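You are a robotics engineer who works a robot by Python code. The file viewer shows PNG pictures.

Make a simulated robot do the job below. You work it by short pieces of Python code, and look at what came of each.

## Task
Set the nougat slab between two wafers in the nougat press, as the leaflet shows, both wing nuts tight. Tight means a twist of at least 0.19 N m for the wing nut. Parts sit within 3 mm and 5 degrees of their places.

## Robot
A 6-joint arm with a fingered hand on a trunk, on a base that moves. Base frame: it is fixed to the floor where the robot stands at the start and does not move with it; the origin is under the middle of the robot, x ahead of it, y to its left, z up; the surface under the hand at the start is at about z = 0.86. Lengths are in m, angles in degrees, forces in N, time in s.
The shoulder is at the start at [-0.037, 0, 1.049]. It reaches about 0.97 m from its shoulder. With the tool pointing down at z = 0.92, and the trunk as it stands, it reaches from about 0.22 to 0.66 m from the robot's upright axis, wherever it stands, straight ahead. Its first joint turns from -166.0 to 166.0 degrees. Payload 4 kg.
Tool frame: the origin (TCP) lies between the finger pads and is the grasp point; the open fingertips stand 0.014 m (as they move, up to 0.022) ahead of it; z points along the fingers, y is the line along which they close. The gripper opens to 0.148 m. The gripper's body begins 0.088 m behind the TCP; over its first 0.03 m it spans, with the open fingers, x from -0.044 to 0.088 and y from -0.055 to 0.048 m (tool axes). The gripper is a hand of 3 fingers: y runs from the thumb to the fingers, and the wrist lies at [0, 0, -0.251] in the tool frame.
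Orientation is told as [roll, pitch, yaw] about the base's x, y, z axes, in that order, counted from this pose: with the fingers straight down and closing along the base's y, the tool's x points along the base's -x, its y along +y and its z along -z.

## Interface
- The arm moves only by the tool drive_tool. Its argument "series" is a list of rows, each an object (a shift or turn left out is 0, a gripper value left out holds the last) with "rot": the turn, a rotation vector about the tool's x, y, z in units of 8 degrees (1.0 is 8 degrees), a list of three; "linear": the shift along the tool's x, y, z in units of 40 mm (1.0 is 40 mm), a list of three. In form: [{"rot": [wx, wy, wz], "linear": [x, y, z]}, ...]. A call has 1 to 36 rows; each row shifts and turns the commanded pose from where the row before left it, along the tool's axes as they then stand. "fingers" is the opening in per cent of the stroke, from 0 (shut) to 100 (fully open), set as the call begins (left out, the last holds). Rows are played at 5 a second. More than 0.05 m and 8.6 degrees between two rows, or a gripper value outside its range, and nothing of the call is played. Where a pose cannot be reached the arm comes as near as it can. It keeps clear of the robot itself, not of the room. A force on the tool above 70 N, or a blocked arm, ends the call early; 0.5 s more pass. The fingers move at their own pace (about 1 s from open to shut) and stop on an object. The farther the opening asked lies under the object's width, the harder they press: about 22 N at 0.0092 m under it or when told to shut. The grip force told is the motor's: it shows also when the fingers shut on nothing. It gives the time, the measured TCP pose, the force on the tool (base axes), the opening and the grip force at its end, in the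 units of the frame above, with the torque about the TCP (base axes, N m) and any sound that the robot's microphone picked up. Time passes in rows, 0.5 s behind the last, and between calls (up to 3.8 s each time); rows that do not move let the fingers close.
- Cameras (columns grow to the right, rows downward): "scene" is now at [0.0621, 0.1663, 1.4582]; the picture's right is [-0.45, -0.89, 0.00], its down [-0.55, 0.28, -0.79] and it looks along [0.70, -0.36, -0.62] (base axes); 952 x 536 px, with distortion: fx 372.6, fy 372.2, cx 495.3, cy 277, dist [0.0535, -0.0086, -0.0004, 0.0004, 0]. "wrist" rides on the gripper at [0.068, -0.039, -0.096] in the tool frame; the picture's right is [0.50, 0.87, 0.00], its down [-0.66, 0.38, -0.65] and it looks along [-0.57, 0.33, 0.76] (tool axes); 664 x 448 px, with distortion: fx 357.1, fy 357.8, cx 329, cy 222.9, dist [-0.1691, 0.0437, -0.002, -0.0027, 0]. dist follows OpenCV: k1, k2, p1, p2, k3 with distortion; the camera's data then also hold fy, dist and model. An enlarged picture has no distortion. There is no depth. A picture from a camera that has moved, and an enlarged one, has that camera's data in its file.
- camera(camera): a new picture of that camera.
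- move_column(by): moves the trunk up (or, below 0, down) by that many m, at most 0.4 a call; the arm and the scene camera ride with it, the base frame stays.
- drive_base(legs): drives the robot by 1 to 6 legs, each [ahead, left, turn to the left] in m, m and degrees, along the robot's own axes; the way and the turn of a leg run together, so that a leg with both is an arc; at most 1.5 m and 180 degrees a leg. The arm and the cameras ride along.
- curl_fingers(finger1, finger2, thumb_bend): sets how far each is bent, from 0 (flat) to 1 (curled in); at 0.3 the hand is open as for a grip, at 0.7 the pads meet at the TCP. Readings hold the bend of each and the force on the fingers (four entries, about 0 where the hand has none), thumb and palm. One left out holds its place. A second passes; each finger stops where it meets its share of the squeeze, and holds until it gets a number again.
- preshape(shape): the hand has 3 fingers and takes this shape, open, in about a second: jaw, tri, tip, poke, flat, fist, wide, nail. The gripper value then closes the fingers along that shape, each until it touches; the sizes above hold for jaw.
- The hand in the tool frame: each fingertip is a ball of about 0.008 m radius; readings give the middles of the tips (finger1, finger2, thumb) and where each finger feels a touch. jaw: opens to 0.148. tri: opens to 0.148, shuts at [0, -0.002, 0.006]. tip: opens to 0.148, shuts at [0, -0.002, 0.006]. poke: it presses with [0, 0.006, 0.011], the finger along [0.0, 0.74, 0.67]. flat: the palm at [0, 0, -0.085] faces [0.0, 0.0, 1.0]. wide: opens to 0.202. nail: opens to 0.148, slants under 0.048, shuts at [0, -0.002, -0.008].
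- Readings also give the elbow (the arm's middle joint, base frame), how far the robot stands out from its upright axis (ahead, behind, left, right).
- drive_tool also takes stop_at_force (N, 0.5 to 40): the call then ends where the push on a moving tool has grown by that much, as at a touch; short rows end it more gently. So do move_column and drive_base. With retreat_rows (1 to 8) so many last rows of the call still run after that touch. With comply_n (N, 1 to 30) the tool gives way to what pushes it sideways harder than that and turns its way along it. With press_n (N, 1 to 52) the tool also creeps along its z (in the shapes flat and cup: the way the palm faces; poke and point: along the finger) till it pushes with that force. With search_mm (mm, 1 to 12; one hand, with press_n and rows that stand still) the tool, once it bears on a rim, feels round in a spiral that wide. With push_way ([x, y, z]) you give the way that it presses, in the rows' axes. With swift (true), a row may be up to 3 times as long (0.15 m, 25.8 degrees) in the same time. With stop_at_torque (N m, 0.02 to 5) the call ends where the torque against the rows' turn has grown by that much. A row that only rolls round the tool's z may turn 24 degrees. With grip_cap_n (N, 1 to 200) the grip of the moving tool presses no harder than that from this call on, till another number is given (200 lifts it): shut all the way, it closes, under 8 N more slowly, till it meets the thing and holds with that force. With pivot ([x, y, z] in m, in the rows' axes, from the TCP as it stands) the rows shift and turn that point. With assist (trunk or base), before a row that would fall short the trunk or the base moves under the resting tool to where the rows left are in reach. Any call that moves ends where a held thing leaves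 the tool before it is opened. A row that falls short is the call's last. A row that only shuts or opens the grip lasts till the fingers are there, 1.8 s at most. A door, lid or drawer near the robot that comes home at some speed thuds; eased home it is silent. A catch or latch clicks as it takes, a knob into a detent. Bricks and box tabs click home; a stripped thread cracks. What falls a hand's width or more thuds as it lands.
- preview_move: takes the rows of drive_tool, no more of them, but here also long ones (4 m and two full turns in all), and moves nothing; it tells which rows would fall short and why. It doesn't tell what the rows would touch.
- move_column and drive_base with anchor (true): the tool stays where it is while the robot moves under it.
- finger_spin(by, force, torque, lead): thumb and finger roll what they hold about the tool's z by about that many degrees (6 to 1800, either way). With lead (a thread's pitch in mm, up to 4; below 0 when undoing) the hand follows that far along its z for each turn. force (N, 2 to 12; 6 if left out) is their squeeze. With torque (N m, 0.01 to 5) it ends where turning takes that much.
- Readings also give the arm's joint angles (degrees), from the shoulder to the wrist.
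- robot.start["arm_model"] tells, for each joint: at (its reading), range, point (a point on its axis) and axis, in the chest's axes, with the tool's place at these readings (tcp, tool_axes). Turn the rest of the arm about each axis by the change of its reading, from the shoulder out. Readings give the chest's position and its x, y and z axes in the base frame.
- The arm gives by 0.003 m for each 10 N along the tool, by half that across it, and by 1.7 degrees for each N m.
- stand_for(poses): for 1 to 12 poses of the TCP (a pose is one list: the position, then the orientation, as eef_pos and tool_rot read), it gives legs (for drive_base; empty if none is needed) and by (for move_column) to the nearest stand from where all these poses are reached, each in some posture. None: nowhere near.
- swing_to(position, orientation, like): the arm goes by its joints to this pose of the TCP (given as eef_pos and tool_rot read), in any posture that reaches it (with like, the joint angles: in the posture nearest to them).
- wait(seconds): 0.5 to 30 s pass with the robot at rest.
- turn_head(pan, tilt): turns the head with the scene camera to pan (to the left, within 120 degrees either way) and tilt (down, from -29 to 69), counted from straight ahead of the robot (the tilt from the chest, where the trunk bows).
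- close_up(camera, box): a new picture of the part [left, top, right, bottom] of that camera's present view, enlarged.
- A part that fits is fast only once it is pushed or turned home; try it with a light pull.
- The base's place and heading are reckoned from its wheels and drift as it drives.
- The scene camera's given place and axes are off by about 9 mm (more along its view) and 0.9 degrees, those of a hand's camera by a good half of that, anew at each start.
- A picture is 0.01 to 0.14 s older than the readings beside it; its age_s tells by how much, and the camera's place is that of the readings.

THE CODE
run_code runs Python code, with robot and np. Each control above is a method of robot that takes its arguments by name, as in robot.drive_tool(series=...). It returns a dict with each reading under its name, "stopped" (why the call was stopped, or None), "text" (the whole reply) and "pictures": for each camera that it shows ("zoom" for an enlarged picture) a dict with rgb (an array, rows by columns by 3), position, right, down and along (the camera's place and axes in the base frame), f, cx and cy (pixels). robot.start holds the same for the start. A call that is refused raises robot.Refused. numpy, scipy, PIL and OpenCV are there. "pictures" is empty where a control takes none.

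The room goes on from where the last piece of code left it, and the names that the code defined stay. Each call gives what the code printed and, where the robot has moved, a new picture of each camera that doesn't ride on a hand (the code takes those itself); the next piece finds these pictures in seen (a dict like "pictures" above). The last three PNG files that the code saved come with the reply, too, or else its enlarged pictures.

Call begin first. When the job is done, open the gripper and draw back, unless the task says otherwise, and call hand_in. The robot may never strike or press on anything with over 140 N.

Request:
begin()

```text
The code runs in /workdir/runs/start0.
time_s: 0.0
eef_pos: [0.4025, -0.2253, 1.1136]
tool_rot: [-0.1, -0.1, 0.0]
ft_force: [-1.3, -0.6, 0.5]
torque: [0.02, -0.02, 0.04]
width: 0.148
finger_force: 0.1
shape: jaw
bend: [0.3, 0.3, 0.3]
finger forces: [0.0, 0.1, 0.0, 0.1, 0.0, 0.1]
fingertips: [[0.0709, 0.0414, 0.0059], [-0.0708, 0.0412, 0.0058], [-0.0002, -0.0823, 0.0064]]
joint angles: [30.9, 8.3, 0.0, 83.9, 5.4, 79.0, -121.5]
elbow: [0.1035, -0.0469, 1.3953]
trunk travel left (down, up): [-0.2, 0.117]
robot x, y, heading: [0.0022, -0.0002, 0.2]
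stands out: [0.486, 0.309, 0.362, 0.316]
chest position: [-0.0675, 0.0005, 1.0543]
chest axes: [[0.9839, 0.0, -0.1789], [0.0, 1.0, 0.0], [0.1789, 0.0, 0.9839]]
head pan, tilt: [-26.9, 38.0]
at 0 s; pictures: scene
```

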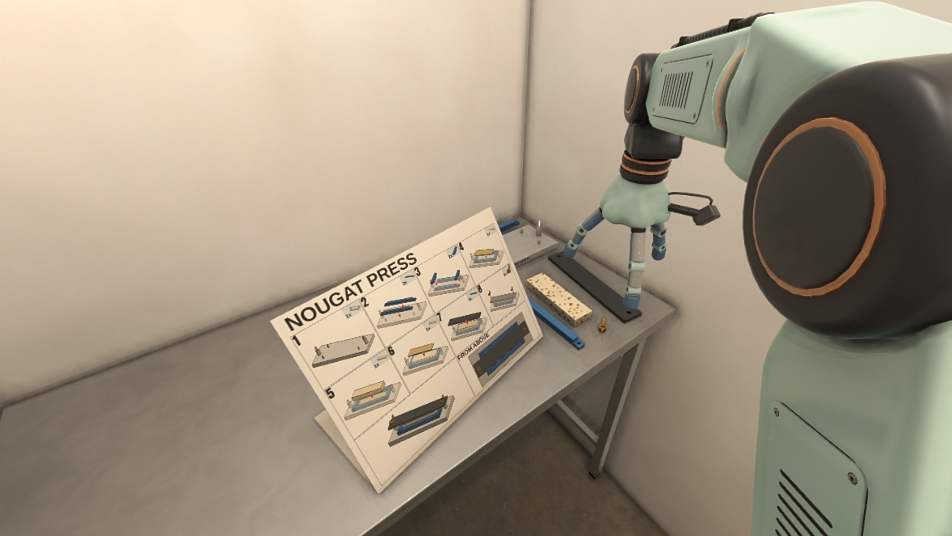

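```python
from PIL import Image
import cv2, json
print(robot.start.keys())
print(robot.start['arm_model'])
def save(p,name):
    Image.fromarray(np.asarray(p['rgb']).astype(np.uint8)).save(name)
r=robot.close_up(camera='scene',box=[265,200,555,500]); save(r['pictures']['zoom'],'a.png')
print({k:v for k,v in r['pictures']['zoom'].items() if k!='rgb'}, r['pictures']['zoom']['rgb'].shape)
r=robot.close_up(camera='scene',box=[480,200,690,360]); save(r['pictures']['zoom'],'b.png')
r=robot.camera(camera='wrist'); save(r['pictures']['wrist'],'c.png')
print({k:v for k,v in r['pictures']['wrist'].items() if k!='rgb'})
```

```text
dict_keys(['stopped', 'text', 'time_s', 'eef_pos', 'tool_rot', 'ft_force', 'torque', 'width', 'finger_force', 'shape', 'bend', 'finger forces', 'fingertips', 'joint angles', 'elbow', 'trunk travel left (down, up)', 'robot x, y, heading', 'stands out', 'chest position', 'chest axes', 'head pan, tilt', 'pictures', 'arm_model'])
{'at': [30.88, 8.31, 0.0, 83.88, 5.37, 78.98, -121.5], 'range': [[-164.0, 164.0], [-84.0, 118.0], [0.0, 0.0], [2.0, 147.0], [-164.0, 164.0], [-115.0, 115.0], [-172.0, 172.0]], 'point': [[0.03, 0.0, -0.1675], [0.03, 0.0, 0.0], [0.0439, -0.0083, 0.1111], [0.1087, -0.0471, 0.365], [0.2048, -0.1045, 0.3988], [0.4064, -0.225, 0.3898], [0.4189, -0.2251, 0.3209]], 'axis': [[0.0, 0.0, -1.0], [0.5132, 0.8583, 0.0], [0.0, 0.0, 0.0], [0.5132, 0.8583, 0.0], [0.8576, -0.5128, -0.0381], [0.514, 0.8527, 0.0934], [0.1791, -0.0001, -0.9838]], 'slides': [False, False, False, False, False, False, False], 'tcp': [0.4513, -0.2251, 0.1432], 'tool_axes': [[-0.9838, -0.0001, -0.1791], [-0.0001, 1.0, -0.0001], [0.1791, -0.0001, -0.9838]]}
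{'position': array([0.0621, 0.1663, 1.4582]), 'right': array([-0.4529, -0.8916,  0.    ]), 'down': array([-0.5489,  0.2788, -0.788 ]), 'along': array([ 0.7026, -0.3569, -0.6157]), 'f': 675.7, 'cx': 626.8, 'cy': 139.0, 'age_s': 0.043} (537, 952, 3)
{'position': array([ 0.335 , -0.2661,  1.209 ]), 'right': array([-4.986e-01,  8.669e-01, -1.000e-04]), 'down': array([0.6547, 0.3767, 0.6553]), 'along': array([ 0.5681,  0.3267, -0.7554]), 'f': 357.1, 'cx': 329.0, 'cy': 222.9, 'fy': 357.8, 'dist': array([-0.1691,  0.0437, -0.002 , -0.0027,  0.    ]), 'model': 'radial', 'age_s': 0.039}
at 0 s; pictures: a.png, b.png, c.png
```

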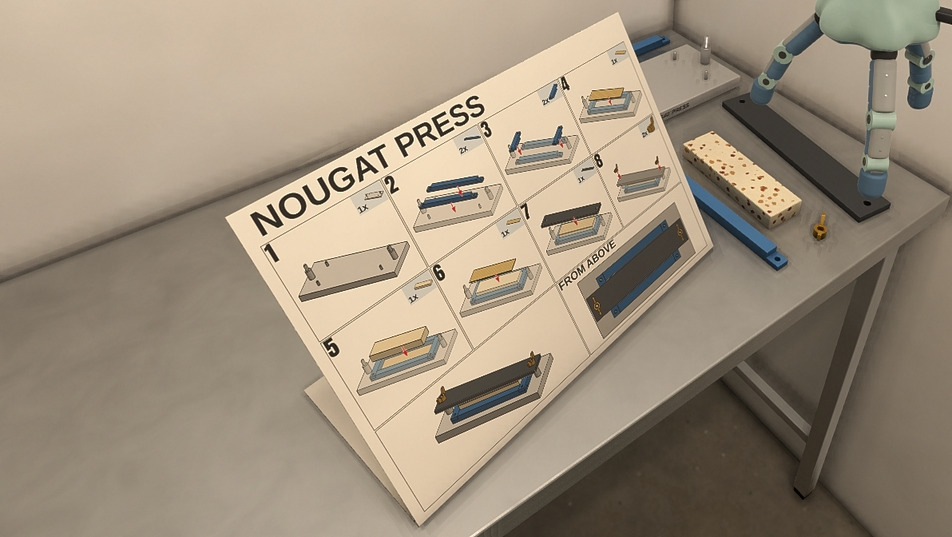

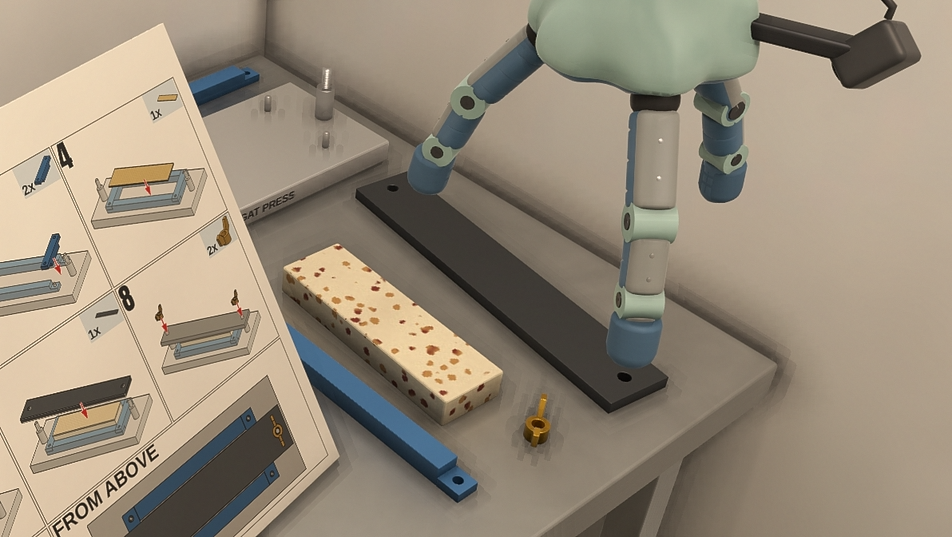

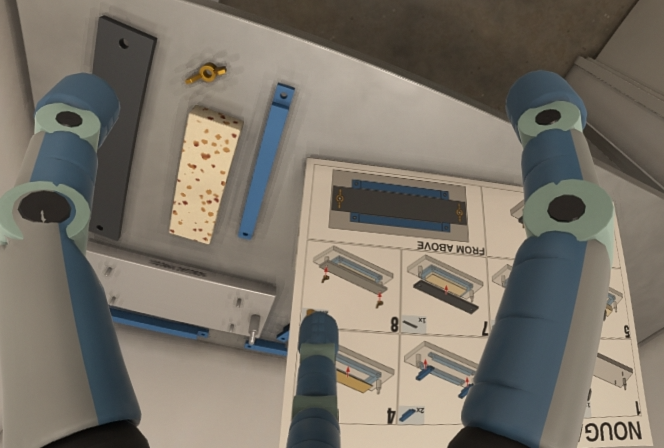

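```python
r=robot.close_up(camera='scene',box=[290,285,450,375]); save(r['pictures']['zoom'],'a.png')
r=robot.close_up(camera='scene',box=[400,220,540,320]); save(r['pictures']['zoom'],'b.png')
r=robot.close_up(camera='scene',box=[400,290,550,400]); save(r['pictures']['zoom'],'c.png')
```

```text
at 0 s; pictures: a.png, b.png, c.png
```

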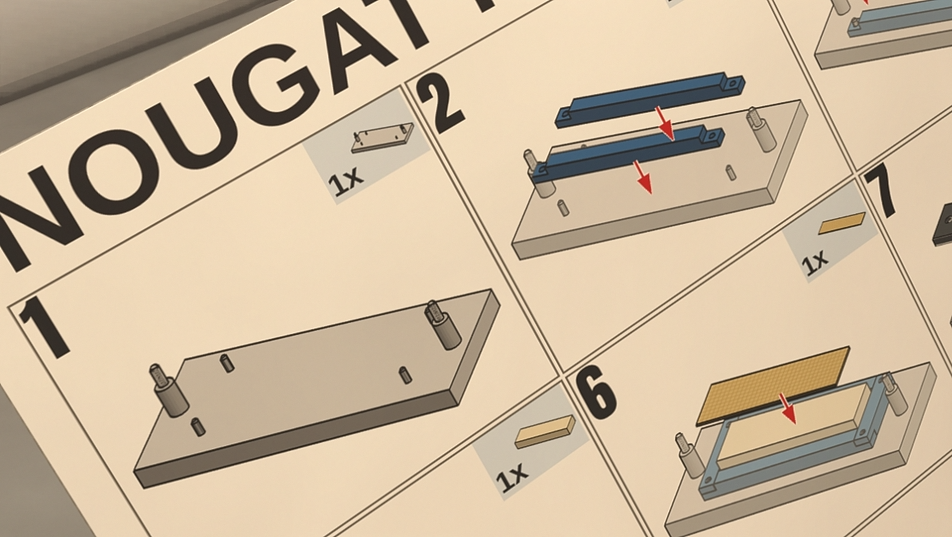

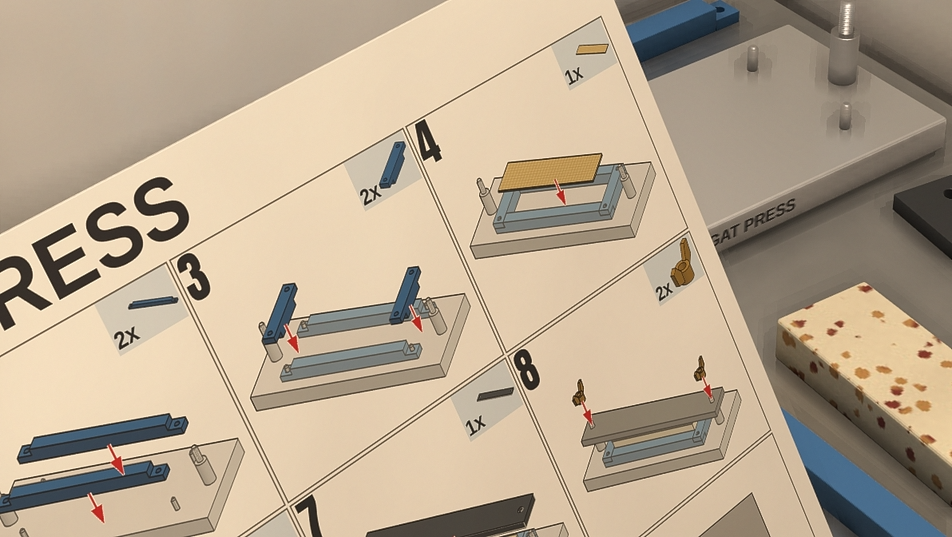

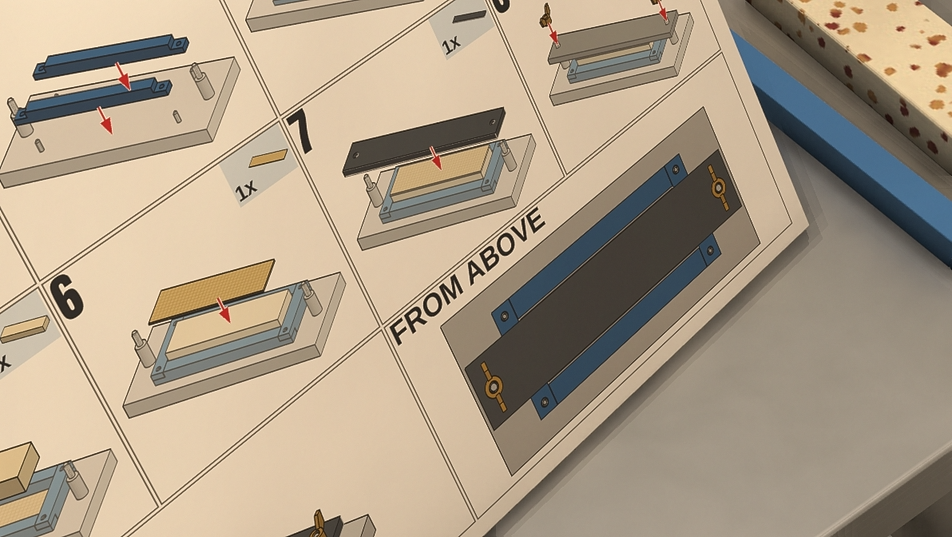

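```python
r=robot.close_up(camera='scene',box=[320,350,480,460]); save(r['pictures']['zoom'],'a.png')
r=robot.close_up(camera='wrist',box=[300,150,500,320]); Image.fromarray(r['pictures']['zoom']['rgb'][::-1,::-1]).save('b.png')
r=robot.close_up(camera='wrist',box=[300,300,520,448]); Image.fromarray(r['pictures']['zoom']['rgb'][::-1,::-1]).save('c.png')
```

```text
at 0 s; pictures: a.png, b.png, c.png
```

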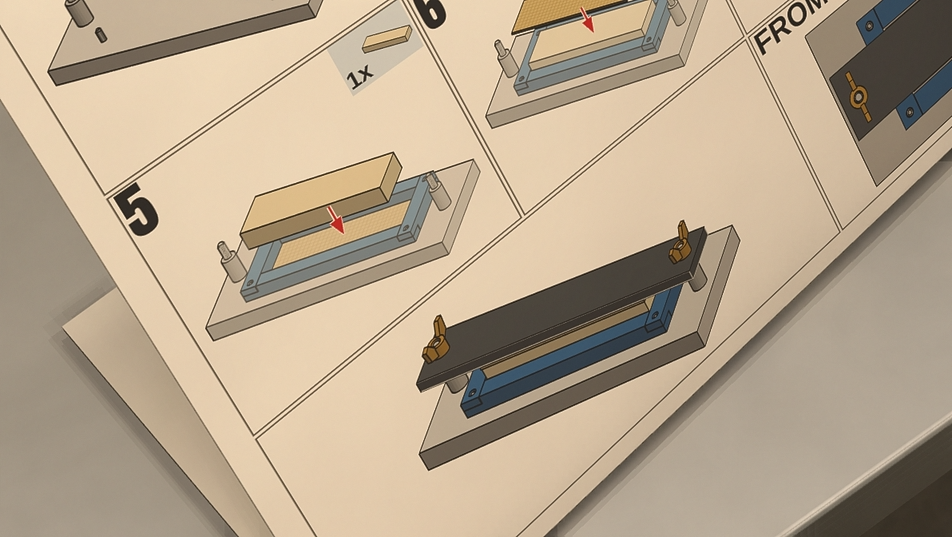

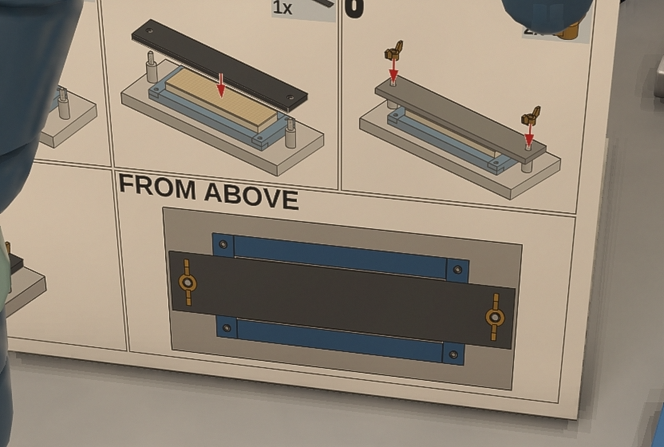

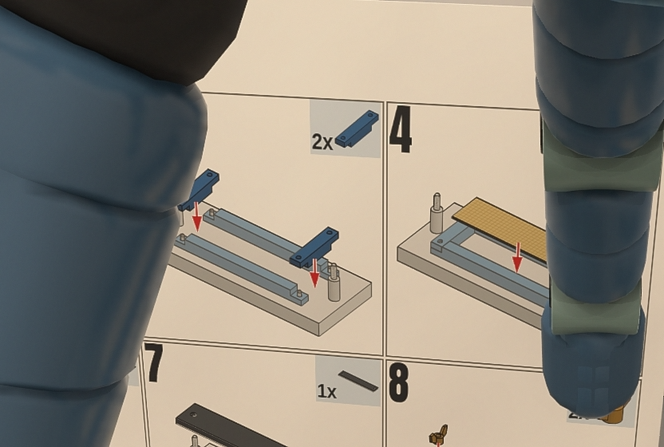

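```python
from scipy.spatial.transform import Rotation as Rot
np.set_printoptions(precision=4,suppress=True,linewidth=160)
R0=np.diag([-1.,1,-1])
def Rof(rpy): return Rot.from_euler('xyz',rpy,degrees=True).as_matrix()@R0
def rpyof(R): return Rot.from_matrix(R@R0).as_euler('xyz',degrees=True)
def Kof(p): return np.array([[p['f'],0,p['cx']],[0,p.get('fy',p['f']),p['cy']],[0,0,1.]])
def Dof(p): return np.array(p.get('dist',np.zeros(5)),float)
def Cof(p):
    M=np.array([p['right'],p['down'],p['along']],float).T
    u,s,vt=np.linalg.svd(M); return u@vt
def ray(p,uv):
    uv=np.array(uv,float).reshape(-1,1,2)
    n=cv2.undistortPointsIter(uv,Kof(p),Dof(p),None,None,(3,100,1e-10)).reshape(-1,2)
    d=np.c_[n,np.ones(len(n))]@Cof(p).T
    return d/np.linalg.norm(d,axis=1)[:,None]
def onz(p,uv,z):
    d=ray(p,uv); o=np.array(p['position'])
    return o+d*((z-o[2])/d[:,2])[:,None]
def proj(p,X):
    X=np.array(X,float).reshape(-1,3); c=(X-p['position'])@Cof(p)
    return cv2.projectPoints(c,np.zeros(3),np.zeros(3),Kof(p),Dof(p))[0].reshape(-1,2)
S0=robot.start['pictures']['scene']
print({k:v for k,v in S0.items() if k!='rgb'})
for n,uv in dict(tablecornerNR=(677,311),farcorner=(521,212),nearedge=(380,533),farleft=(3,405),leafBL=(379,492),leafBR=(543,338),leafback=(314,419),nut=(602,328),lidnear=(630,317),lidfar=(556,257),slab=(560,305),rail=(580,346)).items():
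    print(n,onz(S0,uv,0.86))
print('floor wall', onz(S0,(668,533),0), onz(S0,(594,476),0))
W0=robot.camera(camera='wrist')['pictures']['wrist']
for n,uv in dict(nut=(207,73),lidnear=(124,43),leafBR=(307,157),rail=(283,96),rail2=(246,236),plate=(275,287)).items():
    print(n,onz(W0,uv,0.86))
print(robot.start['text'])
```

```text
{'position': array([0.0621, 0.1663, 1.4582]), 'right': array([-0.4529, -0.8916,  0.    ]), 'down': array([-0.5489,  0.2788, -0.788 ]), 'along': array([ 0.7026, -0.3569, -0.6157]), 'f': 372.6, 'cx': 495.3, 'cy': 277.0, 'fy': 372.2, 'dist': array([ 0.0535, -0.0086, -0.0004,  0.0004,  0.    ]), 'model': 'radial', 'age_s': 0.043}
tablecornerNR [[ 0.4409 -0.4965  0.86  ]]
farcorner [[ 1.0214 -0.4175  0.86  ]]
nearedge [[0.3084 0.2182 0.86  ]]
farleft [[0.8091 0.7443 0.86  ]]
leafBL [[0.3608 0.208  0.86  ]]
leafBR [[ 0.508  -0.1753  0.86  ]]
leafback [[0.5304 0.2805 0.86  ]]
nut [[ 0.4747 -0.3076  0.86  ]]
lidnear [[ 0.4737 -0.3868  0.86  ]]
lidfar [[ 0.7489 -0.3729  0.86  ]]
slab [[ 0.5788 -0.2684  0.86  ]]
rail [[ 0.4541 -0.2323  0.86  ]]
floor wall [[ 0.2316 -0.5636  0.    ]] [[ 0.4813 -0.46    0.    ]]
nut [[ 0.4887 -0.3157  0.86  ]]
lidnear [[ 0.4977 -0.3996  0.86  ]]
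leafBR [[ 0.5252 -0.1851  0.86  ]]
rail [[ 0.4743 -0.2393  0.86  ]]
rail2 [[ 0.6735 -0.2004  0.86  ]]
plate [[ 0.7529 -0.1221  0.86  ]]
time_s: 0.0
eef_pos: [0.4025, -0.2253, 1.1136]
tool_rot: [-0.1, -0.1, 0.0]
ft_force: [-1.3, -0.6, 0.5]
torque: [0.02, -0.02, 0.04]
width: 0.148
finger_force: 0.1
shape: jaw
bend: [0.3, 0.3, 0.3]
finger forces: [0.0, 0.1, 0.0, 0.1, 0.0, 0.1]
fingertips: [[0.0709, 0.0414, 0.0059], [-0.0708, 0.0412, 0.0058], [-0.0002, -0.0823, 0.0064]]
joint angles: [30.9, 8.3, 0.0, 83.9, 5.4, 79.0, -121.5]
elbow: [0.1035, -0.0469, 1.3953]
trunk travel left (down, up): [-0.2, 0.117]
robot x, y, heading: [0.0022, -0.0002, 0.2]
stands out: [0.486, 0.309, 0.362, 0.316]
chest position: [-0.0675, 0.0005, 1.0543]
chest axes: [[0.9839, 0.0, -0.1789], [0.0, 1.0, 0.0], [0.1789, 0.0, 0.9839]]
head pan, tilt: [-26.9, 38.0]
at 0 s; pictures: none, as the robot has not moved
```

```python
def brief(r,keys=('time_s','eef_pos','tool_rot','ft_force','torque','width','finger_force','stopped')):
    print({k:r.get(k) for k in keys})
r=robot.turn_head(pan=0,tilt=69); save(r['pictures']['scene'],'a.png'); H1=r['pictures']['scene']; print(r['text'])
r=robot.turn_head(pan=-80,tilt=60); save(r['pictures']['scene'],'b.png'); H2=r['pictures']['scene']
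r=robot.turn_head(pan=60,tilt=45); save(r['pictures']['scene'],'c.png'); H3=r['pictures']['scene']
r=robot.turn_head(pan=-27,tilt=38)
```

```text
Traceback (most recent call last):
  File "code5", line 4, in <module>
    r=robot.turn_head(pan=0,tilt=69); save(r['pictures']['scene'],'a.png'); H1=r['pictures']['scene']; print(r['text'])
                                           ~~~~~~~~~~~~~^^^^^^^^^
KeyError: 'scene'
at 1 s; pictures: scene
```

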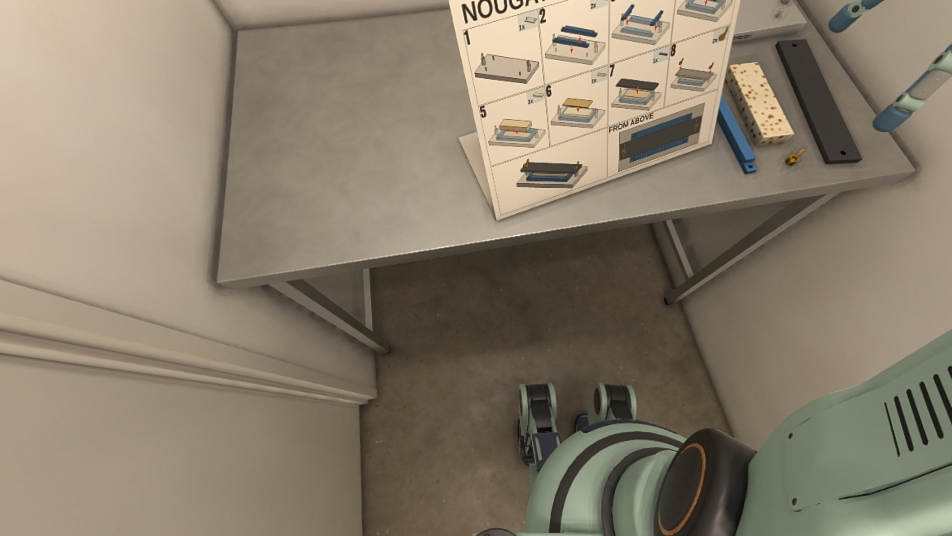

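```python
def cam(n): return robot.camera(camera=n)['pictures'][n]
def zoom(n,box): return robot.close_up(camera=n,box=[int(b) for b in box])['pictures']['zoom']
H1=seen['scene']
r=robot.turn_head(pan=-80,tilt=65); H2=cam('scene'); save(H2,'a.png')
r=robot.turn_head(pan=100,tilt=60); H3=cam('scene'); save(H3,'b.png')
r=robot.turn_head(pan=-27,tilt=38); print(r['text'])
print({k:v for k,v in H1.items() if k!='rgb'})
print(onz(H1,[(218,283),(915,172),(236,30),(498,219),(712,144),(460,138)],0.86))
print(onz(H1,[(388,352),(668,302),(735,430),(362,530),(537,385),(615,385)],0.0))
```

```text
time_s: 8.9
eef_pos: [0.4025, -0.2253, 1.1136]
tool_rot: [-0.1, -0.1, 0.0]
ft_force: [0.3, -0.1, 0.0]
torque: [0.0, -0.02, -0.01]
width: 0.148
finger_force: 0.0
shape: jaw
bend: [0.3, 0.3, 0.3]
finger forces: [0.0, 0.0, 0.0, 0.1, 0.1, 0.1]
fingertips: [[0.0709, 0.0414, 0.0059], [-0.0708, 0.0412, 0.0058], [-0.0002, -0.0823, 0.0064]]
joint angles: [30.9, 8.3, 0.0, 83.9, 5.4, 79.0, -121.5]
elbow: [0.1035, -0.0469, 1.3953]
trunk travel left (down, up): [-0.2, 0.117]
robot x, y, heading: [0.0022, -0.0002, 0.2]
stands out: [0.486, 0.309, 0.363, 0.316]
chest position: [-0.0675, 0.0005, 1.0543]
chest axes: [[0.9839, 0.0, -0.1789], [0.0, 1.0, 0.0], [0.1789, 0.0, 0.9839]]
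head pan, tilt: [-27.1, 37.9]
{'position': array([0.0368, 0.21  , 1.4151]), 'right': array([ 0.0011, -1.    ,  0.    ]), 'down': array([-0.9315, -0.001 , -0.3637]), 'along': array([ 0.3637,  0.0004, -0.9315]), 'f': 372.6, 'cx': 495.3, 'cy': 277.0, 'fy': 372.2, 'dist': array([ 0.0535, -0.0086, -0.0004,  0.0004,  0.    ]), 'model': 'radial', 'age_s': 0.039}
[[ 0.2429  0.6403  0.86  ]
 [ 0.4453 -0.5008  0.86  ]
 [ 0.7966  0.7424  0.86  ]
 [ 0.3595  0.2058  0.86  ]
 [ 0.5126 -0.1817  0.86  ]
 [ 0.5306  0.2761  0.86  ]]
[[ 0.2859  0.6137  0.    ]
 [ 0.4844 -0.468   0.    ]
 [ 0.0255 -0.6126  0.    ]
 [-0.2695  0.6306  0.    ]
 [ 0.1662  0.0582  0.    ]
 [ 0.1683 -0.2244  0.    ]]
at 9 s; pictures: scene, a.png, b.png
```

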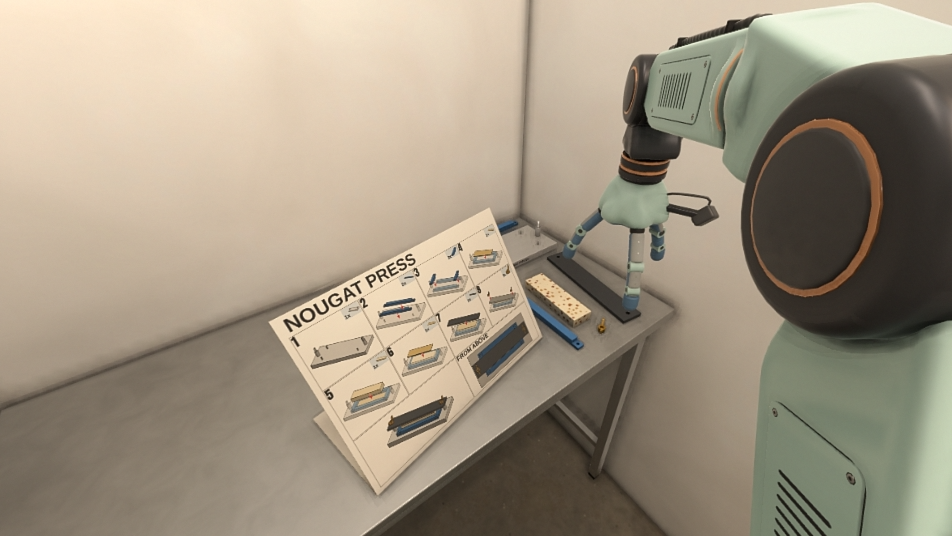

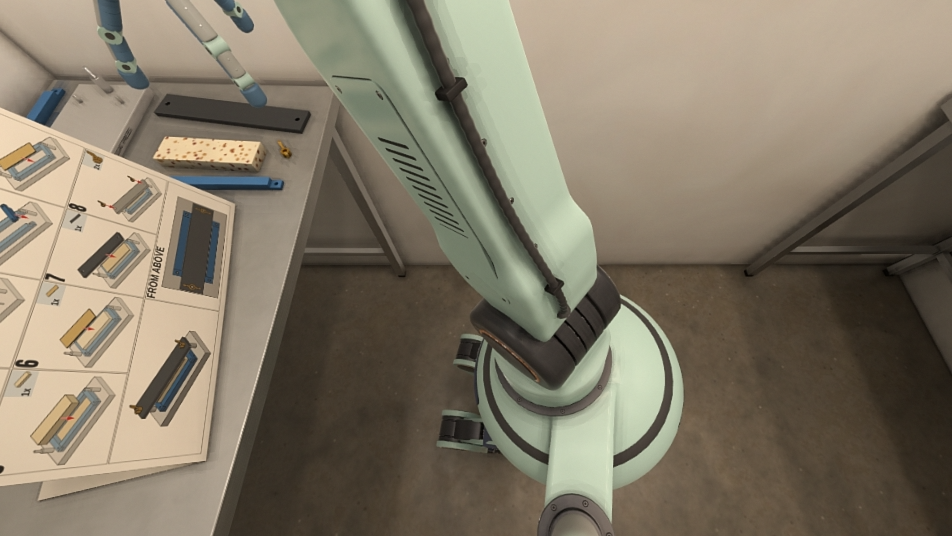

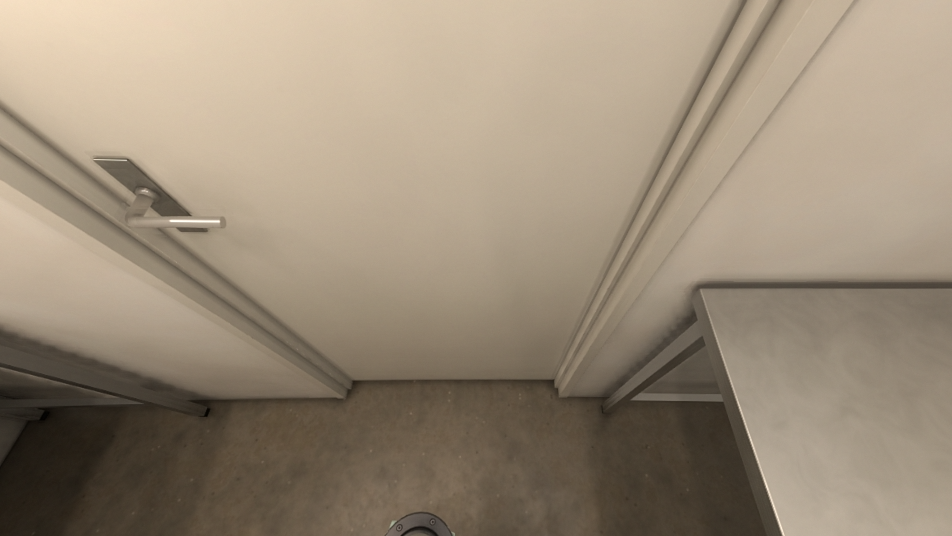

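```python
LAST={'r':r}
def st(r=None):
    r=r or LAST['r']; return np.array(r['eef_pos'],float),Rof(r['tool_rot'])
def rows_between(p0,Ra,p1,Rb,step=0.03,astep=6.0,nmin=1,pad=0):
    p0=np.array(p0,float);p1=np.array(p1,float)
    rv=Rot.from_matrix(Ra.T@Rb).as_rotvec()
    n=int(max(nmin,np.ceil(np.linalg.norm(p1-p0)/step-1e-9),np.ceil(np.degrees(np.linalg.norm(rv))/astep-1e-9)))
    rows=[];R=Ra.copy();dR=Rot.from_rotvec(rv/n).as_matrix()
    for i in range(n):
        rows.append({'linear':(R.T@(p1-p0)/n/0.04).tolist(),'rot':(np.degrees(rv)/n/8).tolist()})
        R=R@dR
    return rows+[{'linear':[0,0,0]}]*pad
def drv(rows,**kw):
    r=robot.drive_tool(series=rows,**kw); LAST['r']=r; return r
def prev(p1,R1):
    p,R=st(); return robot.preview_move(series=rows_between(p,R,p1,R1,step=0.045,astep=8))
print(proj(S0,[0.683,-0.11,1.09]))
for P in ([0.55,-0.27,1.2],[0.62,-0.27,1.15],[0.6,-0.25,1.2]):
    print(prev(P,Rof([0,0,0]))['text'])
print(robot.stand_for(poses=[[0.82,-0.25,0.88,0,0,10],[0.92,-0.1,0.88,0,0,10],[0.5,-0.3,0.88,0,0,10],[0.85,-0.35,1.0,0,0,10]])['text'])
```

```text
[[478.2209 214.4697]]
would fall short: row 4 (row 4: joint 5 at its end (1 is at the shoulder); short by 0.037 m and 0.0 degrees; the last pose is in reach with the trunk moved by 0.1 m; with assist the robot looks for a place from which the rows are in reach)
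fingertips at the last pose, as now bent (base frame): [[0.479, -0.229, 1.194], [0.621, -0.229, 1.194], [0.55, -0.352, 1.194]]
would fall short: row 5, 6 (row 5: the arm is stretched; short by 0.036 m and 0.0 degrees; no clear posture reaches the last pose from here; it does with the base 0.2 m ahead and 0.0 to the left; with assist the robot looks for a place from which the rows are in reach)
fingertips at the last pose, as now bent (base frame): [[0.55, -0.229, 1.144], [0.692, -0.229, 1.144], [0.621, -0.352, 1.144]]
would fall short: row 4, 5 (row 4: joint 5 at its end (1 is at the shoulder); short by 0.029 m and 0.0 degrees; no clear posture reaches the last pose from here; it does with the base 0.2 m ahead and 0.0 to the left; with assist the robot looks for a place from which the rows are in reach)
fingertips at the last pose, as now bent (base frame): [[0.529, -0.209, 1.194], [0.671, -0.209, 1.194], [0.6, -0.332, 1.194]]
legs: [[0.45, -0.075, 0.0], [0.0, 0.0, 30.0]]
by: -0.1
at 9 s; pictures: scene
```

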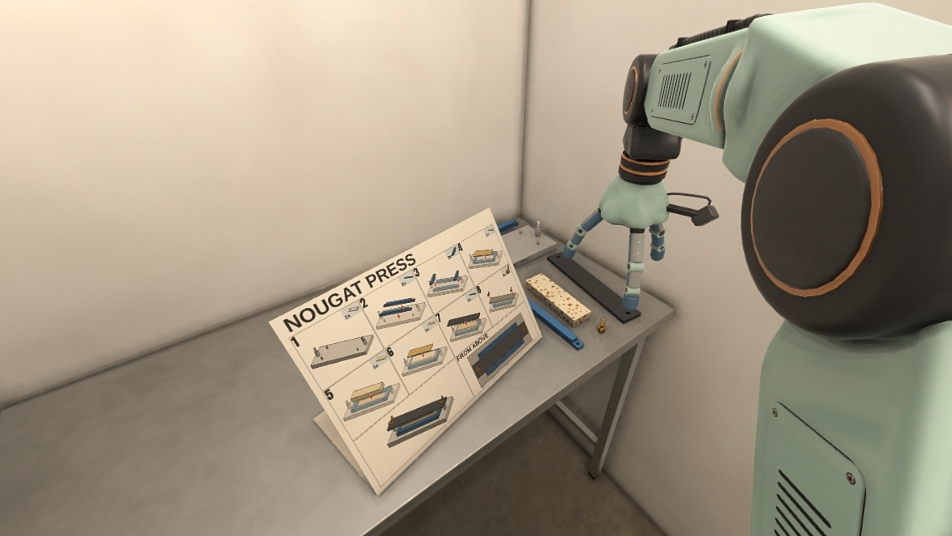

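```python
PICS=[]
def wpic(tag=''):
    r=robot.camera(camera='wrist'); p=r['pictures']['wrist']; p['tag']=tag; p['tool']=st(); PICS.append(p); return p
def goto(p1,R1,step=0.03,astep=6.0,pad=0,**kw):
    p,R=st()
    rows=rows_between(p,R,p1,R1,step,astep,pad=pad)
    for i in range(0,len(rows),36):
        r=drv(rows[i:i+36],**kw)
        if r['stopped']: print('STOPPED',r['stopped']); break
    return r
P=np.array([0.4025,-0.2253,1.1136])
r=goto(P,Rof([0,0,-70]),astep=8); brief(r); save(wpic('y-70'),'a.png')
r=goto(P,Rof([0,0,-150]),astep=8); brief(r); save(wpic('y-150'),'b.png')
r=goto(P,Rof([0,0,-230]),astep=8); brief(r); save(wpic('y-230'),'c.png')
print(r['text'])
```

```text
{'time_s': 11.0, 'eef_pos': [0.4024, -0.2253, 1.1137], 'tool_rot': [-0.1, -0.2, -70.0], 'ft_force': [-0.1, -0.4, 0.0], 'torque': [0.03, -0.02, 0.04], 'width': 0.148, 'finger_force': 0.1, 'stopped': None}
{'time_s': 13.5, 'eef_pos': [0.4028, -0.2253, 1.1136], 'tool_rot': [-0.4, 0.2, -149.9], 'ft_force': [0.5, -0.6, 1.1], 'torque': [-0.04, 0.01, 0.01], 'width': 0.148, 'finger_force': 0.1, 'stopped': None}
{'time_s': 16.1, 'eef_pos': [0.4022, -0.2251, 1.1136], 'tool_rot': [0.0, 0.2, 130.1], 'ft_force': [1.5, 0.7, -1.0], 'torque': [-0.01, 0.01, 0.0], 'width': 0.148, 'finger_force': 0.0, 'stopped': None}
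time_s: 16.1
eef_pos: [0.4022, -0.2251, 1.1136]
tool_rot: [0.0, 0.2, 130.1]
ft_force: [1.5, 0.7, -1.0]
torque: [-0.01, 0.01, 0.0]
width: 0.148
finger_force: 0.0
shape: jaw
bend: [0.3, 0.3, 0.3]
finger forces: [0.1, 0.1, 0.0, 0.0, 0.0, 0.0]
fingertips: [[0.0709, 0.0414, 0.0059], [-0.0708, 0.0412, 0.0058], [-0.0002, -0.0823, 0.0064]]
joint angles: [30.8, 8.2, 0.0, 84.0, 5.3, 78.9, 108.5]
elbow: [0.1003, -0.0485, 1.3912]
joints allow a turn about the tool's z of: [60.0, -280.0]
trunk travel left (down, up): [-0.2, 0.117]
robot x, y, heading: [0.0022, -0.0002, 0.2]
stands out: [0.506, 0.309, 0.363, 0.316]
chest position: [-0.0675, 0.0005, 1.0543]
chest axes: [[0.9839, 0.0, -0.1788], [0.0, 1.0, 0.0], [0.1788, 0.0, 0.9839]]
head pan, tilt: [-27.1, 37.9]
at 16 s; pictures: scene, a.png, b.png, c.png
```

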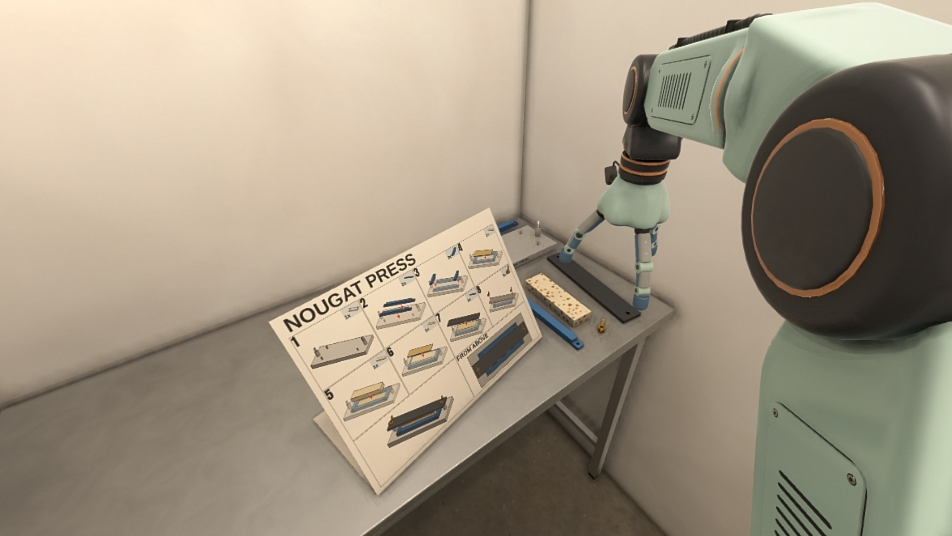

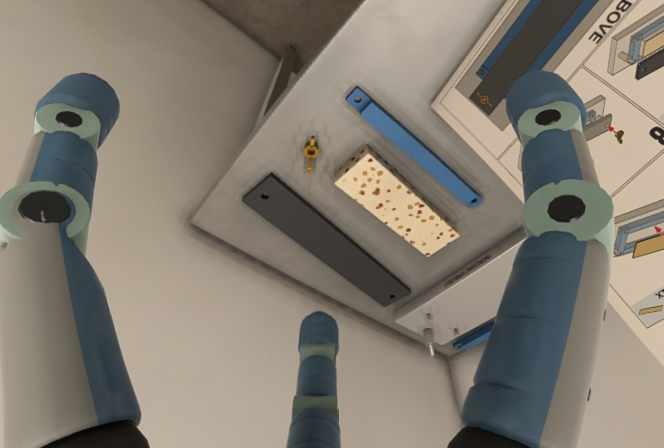

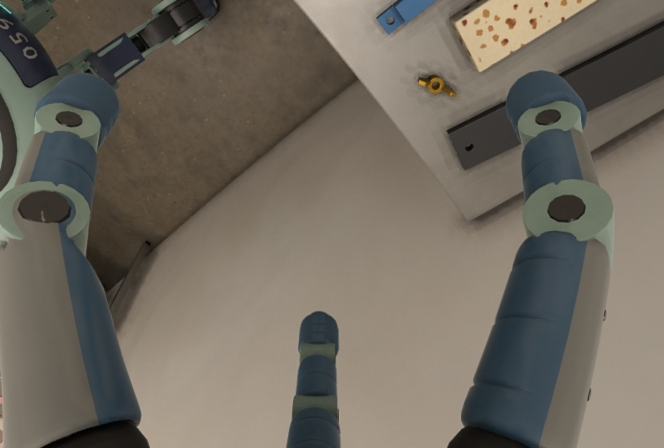

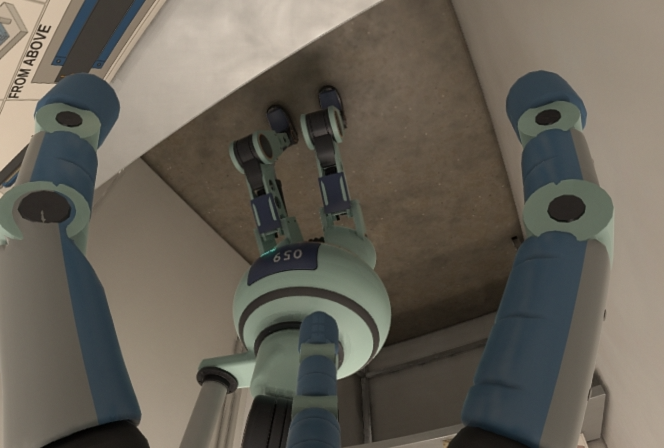

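```python
r=goto(P,Rof([0,0,-120]),astep=8); r=goto([0.36,-0.2,1.1136],Rof([0,0,-20]),astep=8); brief(r)
CH=[]
for by in (-0.1,-0.09):
    r=robot.move_column(by=by,anchor=True); LAST['r']=r
    print({k:r[k] for k in ('eef_pos','tool_rot','chest position','chest axes','trunk travel left (down, up)','stands out','joint angles','stopped')})
    CH.append(r)
```

```text
{'time_s': 22.2, 'eef_pos': [0.3616, -0.1996, 1.1158], 'tool_rot': [0.3, -0.2, -20.3], 'ft_force': [-0.4, 0.1, 0.4], 'torque': [0.02, -0.01, -0.02], 'width': 0.148, 'finger_force': 0.1, 'stopped': None}
{'eef_pos': [0.36, -0.1989, 1.1153], 'tool_rot': [0.2, -0.1, -20.5], 'chest position': [-0.0619, -0.0007, 0.9573], 'chest axes': [[0.9767, 0.0, -0.2147], [0.0, 1.0, 0.0], [0.2147, 0.0, 0.9767]], 'trunk travel left (down, up)': [-0.1, 0.217], 'stands out': [0.451, 0.318, 0.363, 0.287], 'joint angles': [34.2, -1.8, 0.0, 79.1, 7.1, 92.3, -102.8], 'stopped': None}
{'eef_pos': [0.3603, -0.1989, 1.1152], 'tool_rot': [0.2, -0.1, -20.5], 'chest position': [-0.0426, -0.0009, 0.8633], 'chest axes': [[0.97, 0.0, -0.2433], [0.0, 1.0, 0.0], [0.2433, 0.0, 0.97]], 'trunk travel left (down, up)': [-0.01, 0.307], 'stands out': [0.451, 0.308, 0.363, 0.287], 'joint angles': [40.1, -0.9, 0.0, 60.2, 9.8, 109.4, -105.5], 'stopped': None}
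at 26 s; pictures: scene
```

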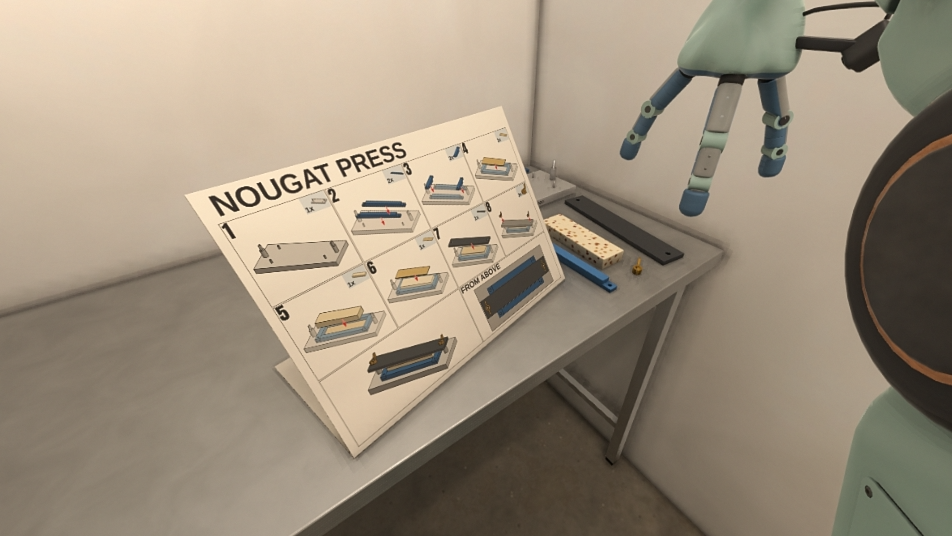

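```python
from scipy.optimize import least_squares
r=robot.move_column(by=0.19,anchor=True); LAST['r']=r; print(r['text'])
Wb=PICS[2]
obs=[(H2,[(684,390),(670,335),(640,303),(672,445),(630,482),(478,380),(490,440),(530,478)]),(H1,[(527,510),(535,475),(560,442),(610,420),(660,425)]),(Wb,[(233,300),(238,280),(390,315),(383,285),(378,350),(240,335)])]
def res(x):
    out=[]
    for p,uv in obs:
        d=ray(p,uv); c=x[:3]-p['position']
        out+=list(np.linalg.norm(np.cross(d,c),axis=1)-x[3])
    return out
s=least_squares(res,[-0.09,0,0.75,0.17]); print(s.x,np.round(s.fun,3))
def tri(obs):
    A=np.zeros((3,3));b=np.zeros(3)
    for p,uv in obs:
        d=ray(p,uv)[0];M=np.eye(3)-np.outer(d,d);A+=M;b+=M@p['position']
    X=np.linalg.solve(A,b); return X,[np.round(proj(p,X)[0]-uv,1).tolist() for p,uv in obs]
print('knee L',tri([(H1,(537,386)),(H2,(439,428)),(Wb,(243,140))]))
SL=seen['scene']
print('leaf TR',tri([(S0,(490,208)),(SL,(501,106))]))
print('leaf TL',tri([(S0,(271,321)),(SL,(186,195))]))
```

```text
time_s: 29.5
eef_pos: [0.3611, -0.1995, 1.1127]
tool_rot: [0.2, -0.1, -20.5]
ft_force: [-0.2, -0.2, -0.6]
torque: [0.0, 0.05, 0.03]
width: 0.148
finger_force: 0.0
shape: jaw
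bend: [0.3, 0.3, 0.3]
finger forces: [0.0, 0.0, 0.0, 0.0, 0.0, 0.0]
fingertips: [[0.0709, 0.0414, 0.0059], [-0.0708, 0.0412, 0.0058], [-0.0002, -0.0823, 0.0064]]
joint angles: [30.9, 0.6, 0.0, 94.3, 5.6, 76.3, -101.4]
elbow: [0.064, -0.0226, 1.4097]
trunk travel left (down, up): [-0.2, 0.117]
robot x, y, heading: [0.0022, -0.0002, 0.2]
stands out: [0.452, 0.309, 0.363, 0.287]
chest position: [-0.0666, 0.0003, 1.0538]
chest axes: [[0.9837, 0.0, -0.1795], [0.0, 1.0, 0.0], [0.1795, 0.0, 0.9837]]
head pan, tilt: [-27.1, 37.9]
[-0.1259  0.0049  0.7499  0.1694] [ 0.001  0.005  0.003  0.002  0.    -0.003  0.006  0.004 -0.008 -0.003 -0.002  0.     0.004  0.003  0.006 -0.    -0.003 -0.006 -0.008]
knee L (array([0.1377, 0.1062, 0.3669]), [[-3.3, -3.0], [2.3, -2.6], [1.0, 1.0]])
leaf TR (array([ 0.6465, -0.1186,  1.1196]), [[-0.2, -0.0], [0.3, 0.0]])
leaf TL (array([0.4961, 0.2632, 1.1197]), [[0.2, -0.1], [-0.4, 0.1]])
at 30 s; pictures: scene
```

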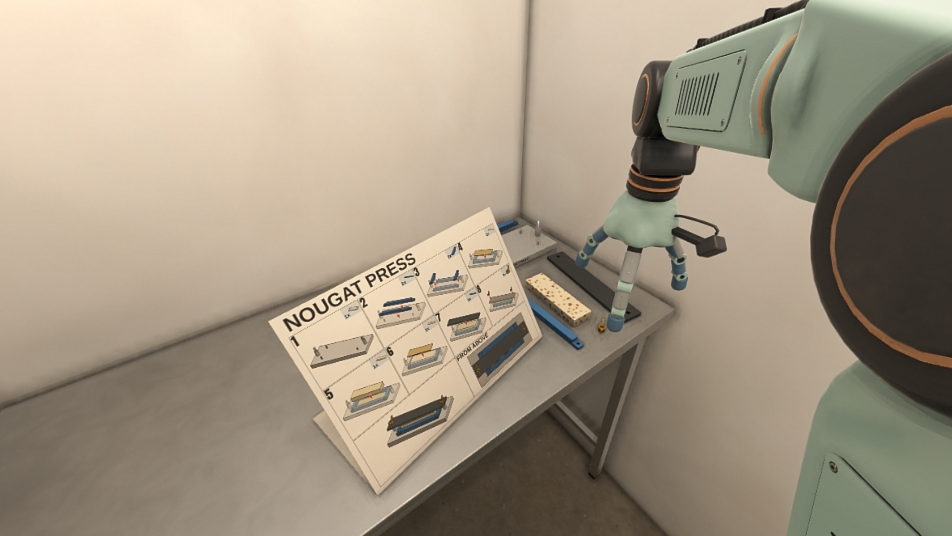

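```python
print(prev([0.30,-0.08,1.22],Rof([0,0,-30]))['text'])
r=goto([0.30,-0.08,1.22],Rof([0,0,-30])); brief(r); print(r['stands out'],r['joint angles'])
r=robot.drive_base(legs=[[0,0,9.9],[0.10,-0.22,0]]); LAST['r']=r; print(r['text'])
save(wpic('s1'),'a.png')
```

```text
every row is in reach
fingertips at the last pose, as now bent (base frame): [[0.258, -0.009, 1.216], [0.381, -0.08, 1.216], [0.258, -0.151, 1.216]]
{'time_s': 31.2, 'eef_pos': [0.2999, -0.0818, 1.2193], 'tool_rot': [-0.1, -0.3, -29.7], 'ft_force': [-0.6, -0.1, 0.7], 'torque': [0.0, 0.01, -0.01], 'width': 0.148, 'finger_force': 0.0, 'stopped': None}
[0.39, 0.309, 0.363, 0.26] [17.5, -15.8, 0.0, 94.4, 2.9, 91.1, -77.5]
time_s: 34.7
eef_pos: [0.4473, -0.2274, 1.2192]
tool_rot: [0.0, -0.3, -19.8]
ft_force: [-0.1, 0.1, 0.0]
torque: [0.01, 0.02, -0.01]
width: 0.148
finger_force: 0.0
shape: jaw
bend: [0.3, 0.3, 0.3]
finger forces: [0.0, 0.1, 0.1, 0.0, 0.1, 0.0]
fingertips: [[0.0709, 0.0414, 0.0059], [-0.0708, 0.0412, 0.0058], [-0.0002, -0.0823, 0.0064]]
joint angles: [17.6, -15.6, 0.0, 94.3, 3.1, 91.3, -77.6]
elbow: [0.1019, -0.1849, 1.4224]
trunk travel left (down, up): [-0.199, 0.118]
robot x, y, heading: [0.1391, -0.1994, 9.9]
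stands out: [0.39, 0.309, 0.362, 0.26]
chest position: [0.071, -0.2107, 1.0524]
chest axes: [[0.9691, 0.1694, -0.1794], [-0.1722, 0.9851, 0.0002], [0.1768, 0.0307, 0.9838]]
head pan, tilt: [-27.1, 37.9]
at 35 s; pictures: scene, a.png
```

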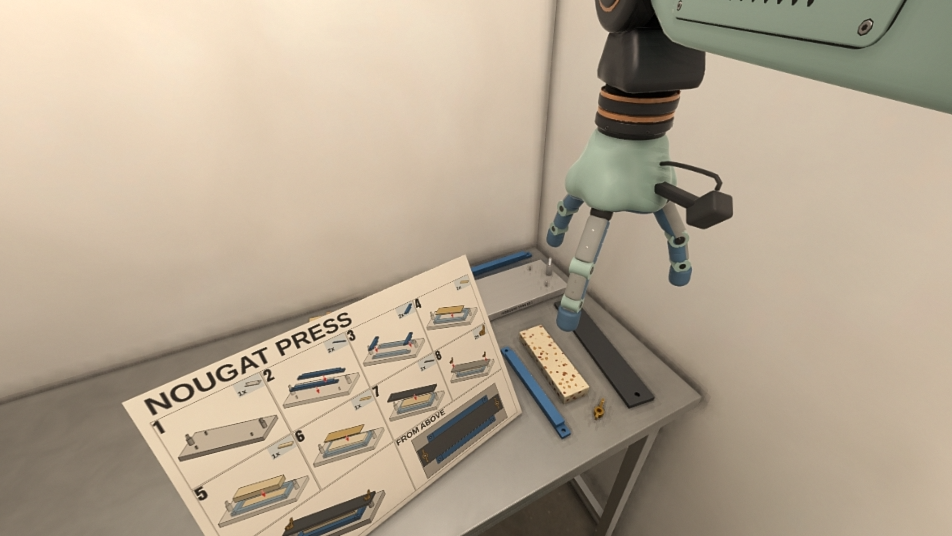

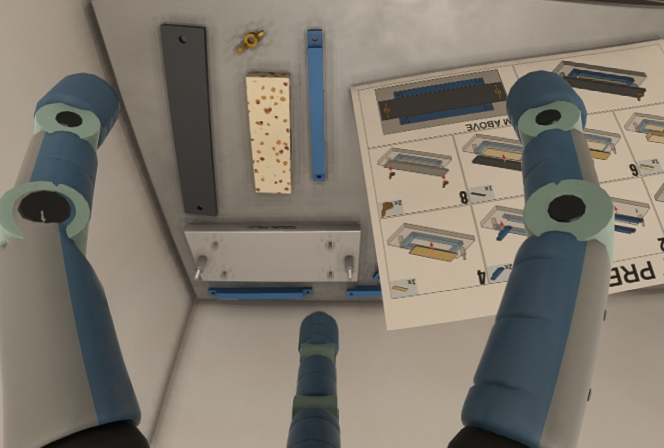

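```python
S1=seen['scene']
print(onz(S1,[(700,397),(470,533),(538,249)],0.86))
TH=10.06; C0=np.array([0.445,-0.501,0.0]); RT=Rot.from_euler('z',TH,degrees=True).as_matrix()
def T2B(q): return C0+np.array(q,float)@RT.T
def B2T(p): return (np.array(p,float)-C0)@RT
print(B2T(onz(S1,[(700,397),(470,533),(538,249)],0.86)))
r=robot.drive_base(legs=[[0.10,-0.02,0]]); LAST['r']=r; print(r['text'])
x,y,h=r['robot x, y, heading']; print(B2T([x,y,0]),B2T(r['eef_pos']))
print(prev(T2B([0.32,0.22,1.2]),Rof([0,0,30]))['text'])
```

```text
[[ 0.4525 -0.5012  0.86  ]
 [ 0.3671 -0.049   0.86  ]
 [ 0.9915 -0.4071  0.86  ]]
[[ 0.0074 -0.0015  0.86  ]
 [ 0.0023  0.4587  0.86  ]
 [ 0.5545 -0.003   0.86  ]]
time_s: 36.3
eef_pos: [0.5459, -0.2299, 1.2188]
tool_rot: [0.0, -0.3, -19.8]
ft_force: [0.5, -0.2, -0.1]
torque: [0.0, 0.0, 0.0]
width: 0.148
finger_force: 0.1
shape: jaw
bend: [0.3, 0.3, 0.3]
finger forces: [0.0, 0.0, 0.0, 0.0, 0.0, 0.1]
fingertips: [[0.0709, 0.0414, 0.0059], [-0.0708, 0.0412, 0.0058], [-0.0002, -0.0823, 0.0064]]
joint angles: [17.6, -15.6, 0.0, 94.3, 3.1, 91.3, -77.6]
elbow: [0.201, -0.1887, 1.422]
trunk travel left (down, up): [-0.199, 0.118]
robot x, y, heading: [0.2372, -0.2018, 9.8]
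stands out: [0.39, 0.309, 0.363, 0.26]
chest position: [0.1712, -0.2122, 1.0526]
chest axes: [[0.9692, 0.1689, -0.1791], [-0.1717, 0.9852, 0.0], [0.1764, 0.0308, 0.9838]]
head pan, tilt: [-27.1, 37.9]
[-0.1523  0.3309  0.    ] [0.1467 0.2493 1.2188]
every row is in reach
fingertips at the last pose, as now bent (base frame): [[0.639, -0.229, 1.194], [0.762, -0.157, 1.194], [0.763, -0.299, 1.194]]
at 36 s; pictures: scene
```

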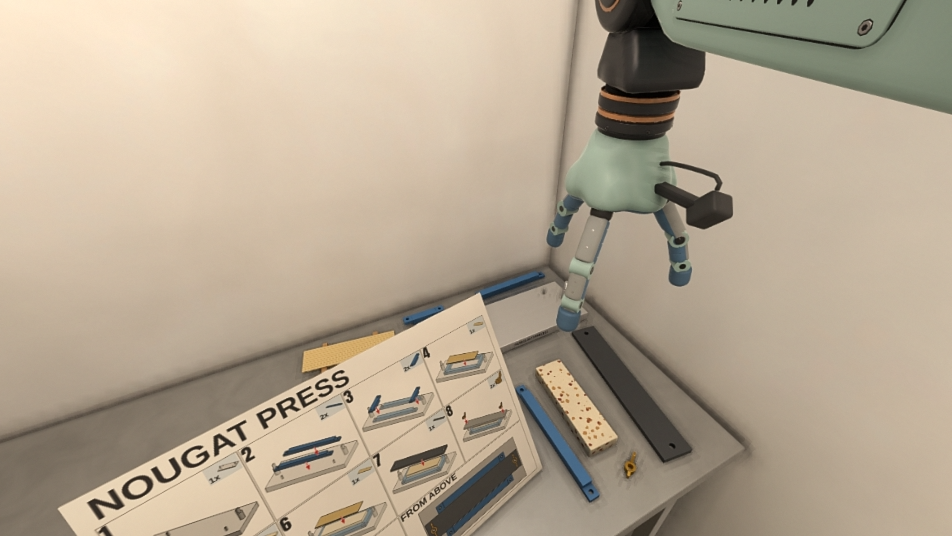

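```python
S2=seen['scene']
r=goto(T2B([0.33,0.24,1.2]),Rof([0,0,30])); brief(r); print(r['joint angles']); save(wpic('sv1'),'a.png')
r=goto(T2B([0.36,0.36,1.2]),Rof([0,0,50])); brief(r); print(r['joint angles']); save(wpic('sv2'),'b.png')
```

```text
{'time_s': 38.7, 'eef_pos': [0.7292, -0.207, 1.2005], 'tool_rot': [-0.1, 0.0, 30.3], 'ft_force': [-1.3, 0.0, -0.5], 'torque': [0.01, -0.03, -0.03], 'width': 0.148, 'finger_force': 0.0, 'stopped': None}
[11.5, 14.3, 0.0, 58.8, 2.0, 96.8, -121.4]
{'time_s': 40.2, 'eef_pos': [0.7357, -0.0848, 1.2005], 'tool_rot': [0.2, -0.1, 49.6], 'ft_force': [0.4, -0.2, -0.1], 'torque': [0.02, 0.01, 0.05], 'width': 0.148, 'finger_force': 0.2, 'stopped': None}
[-3.6, 18.9, 0.0, 51.3, -0.5, 99.7, -126.4]
at 40 s; pictures: scene, a.png, b.png
```

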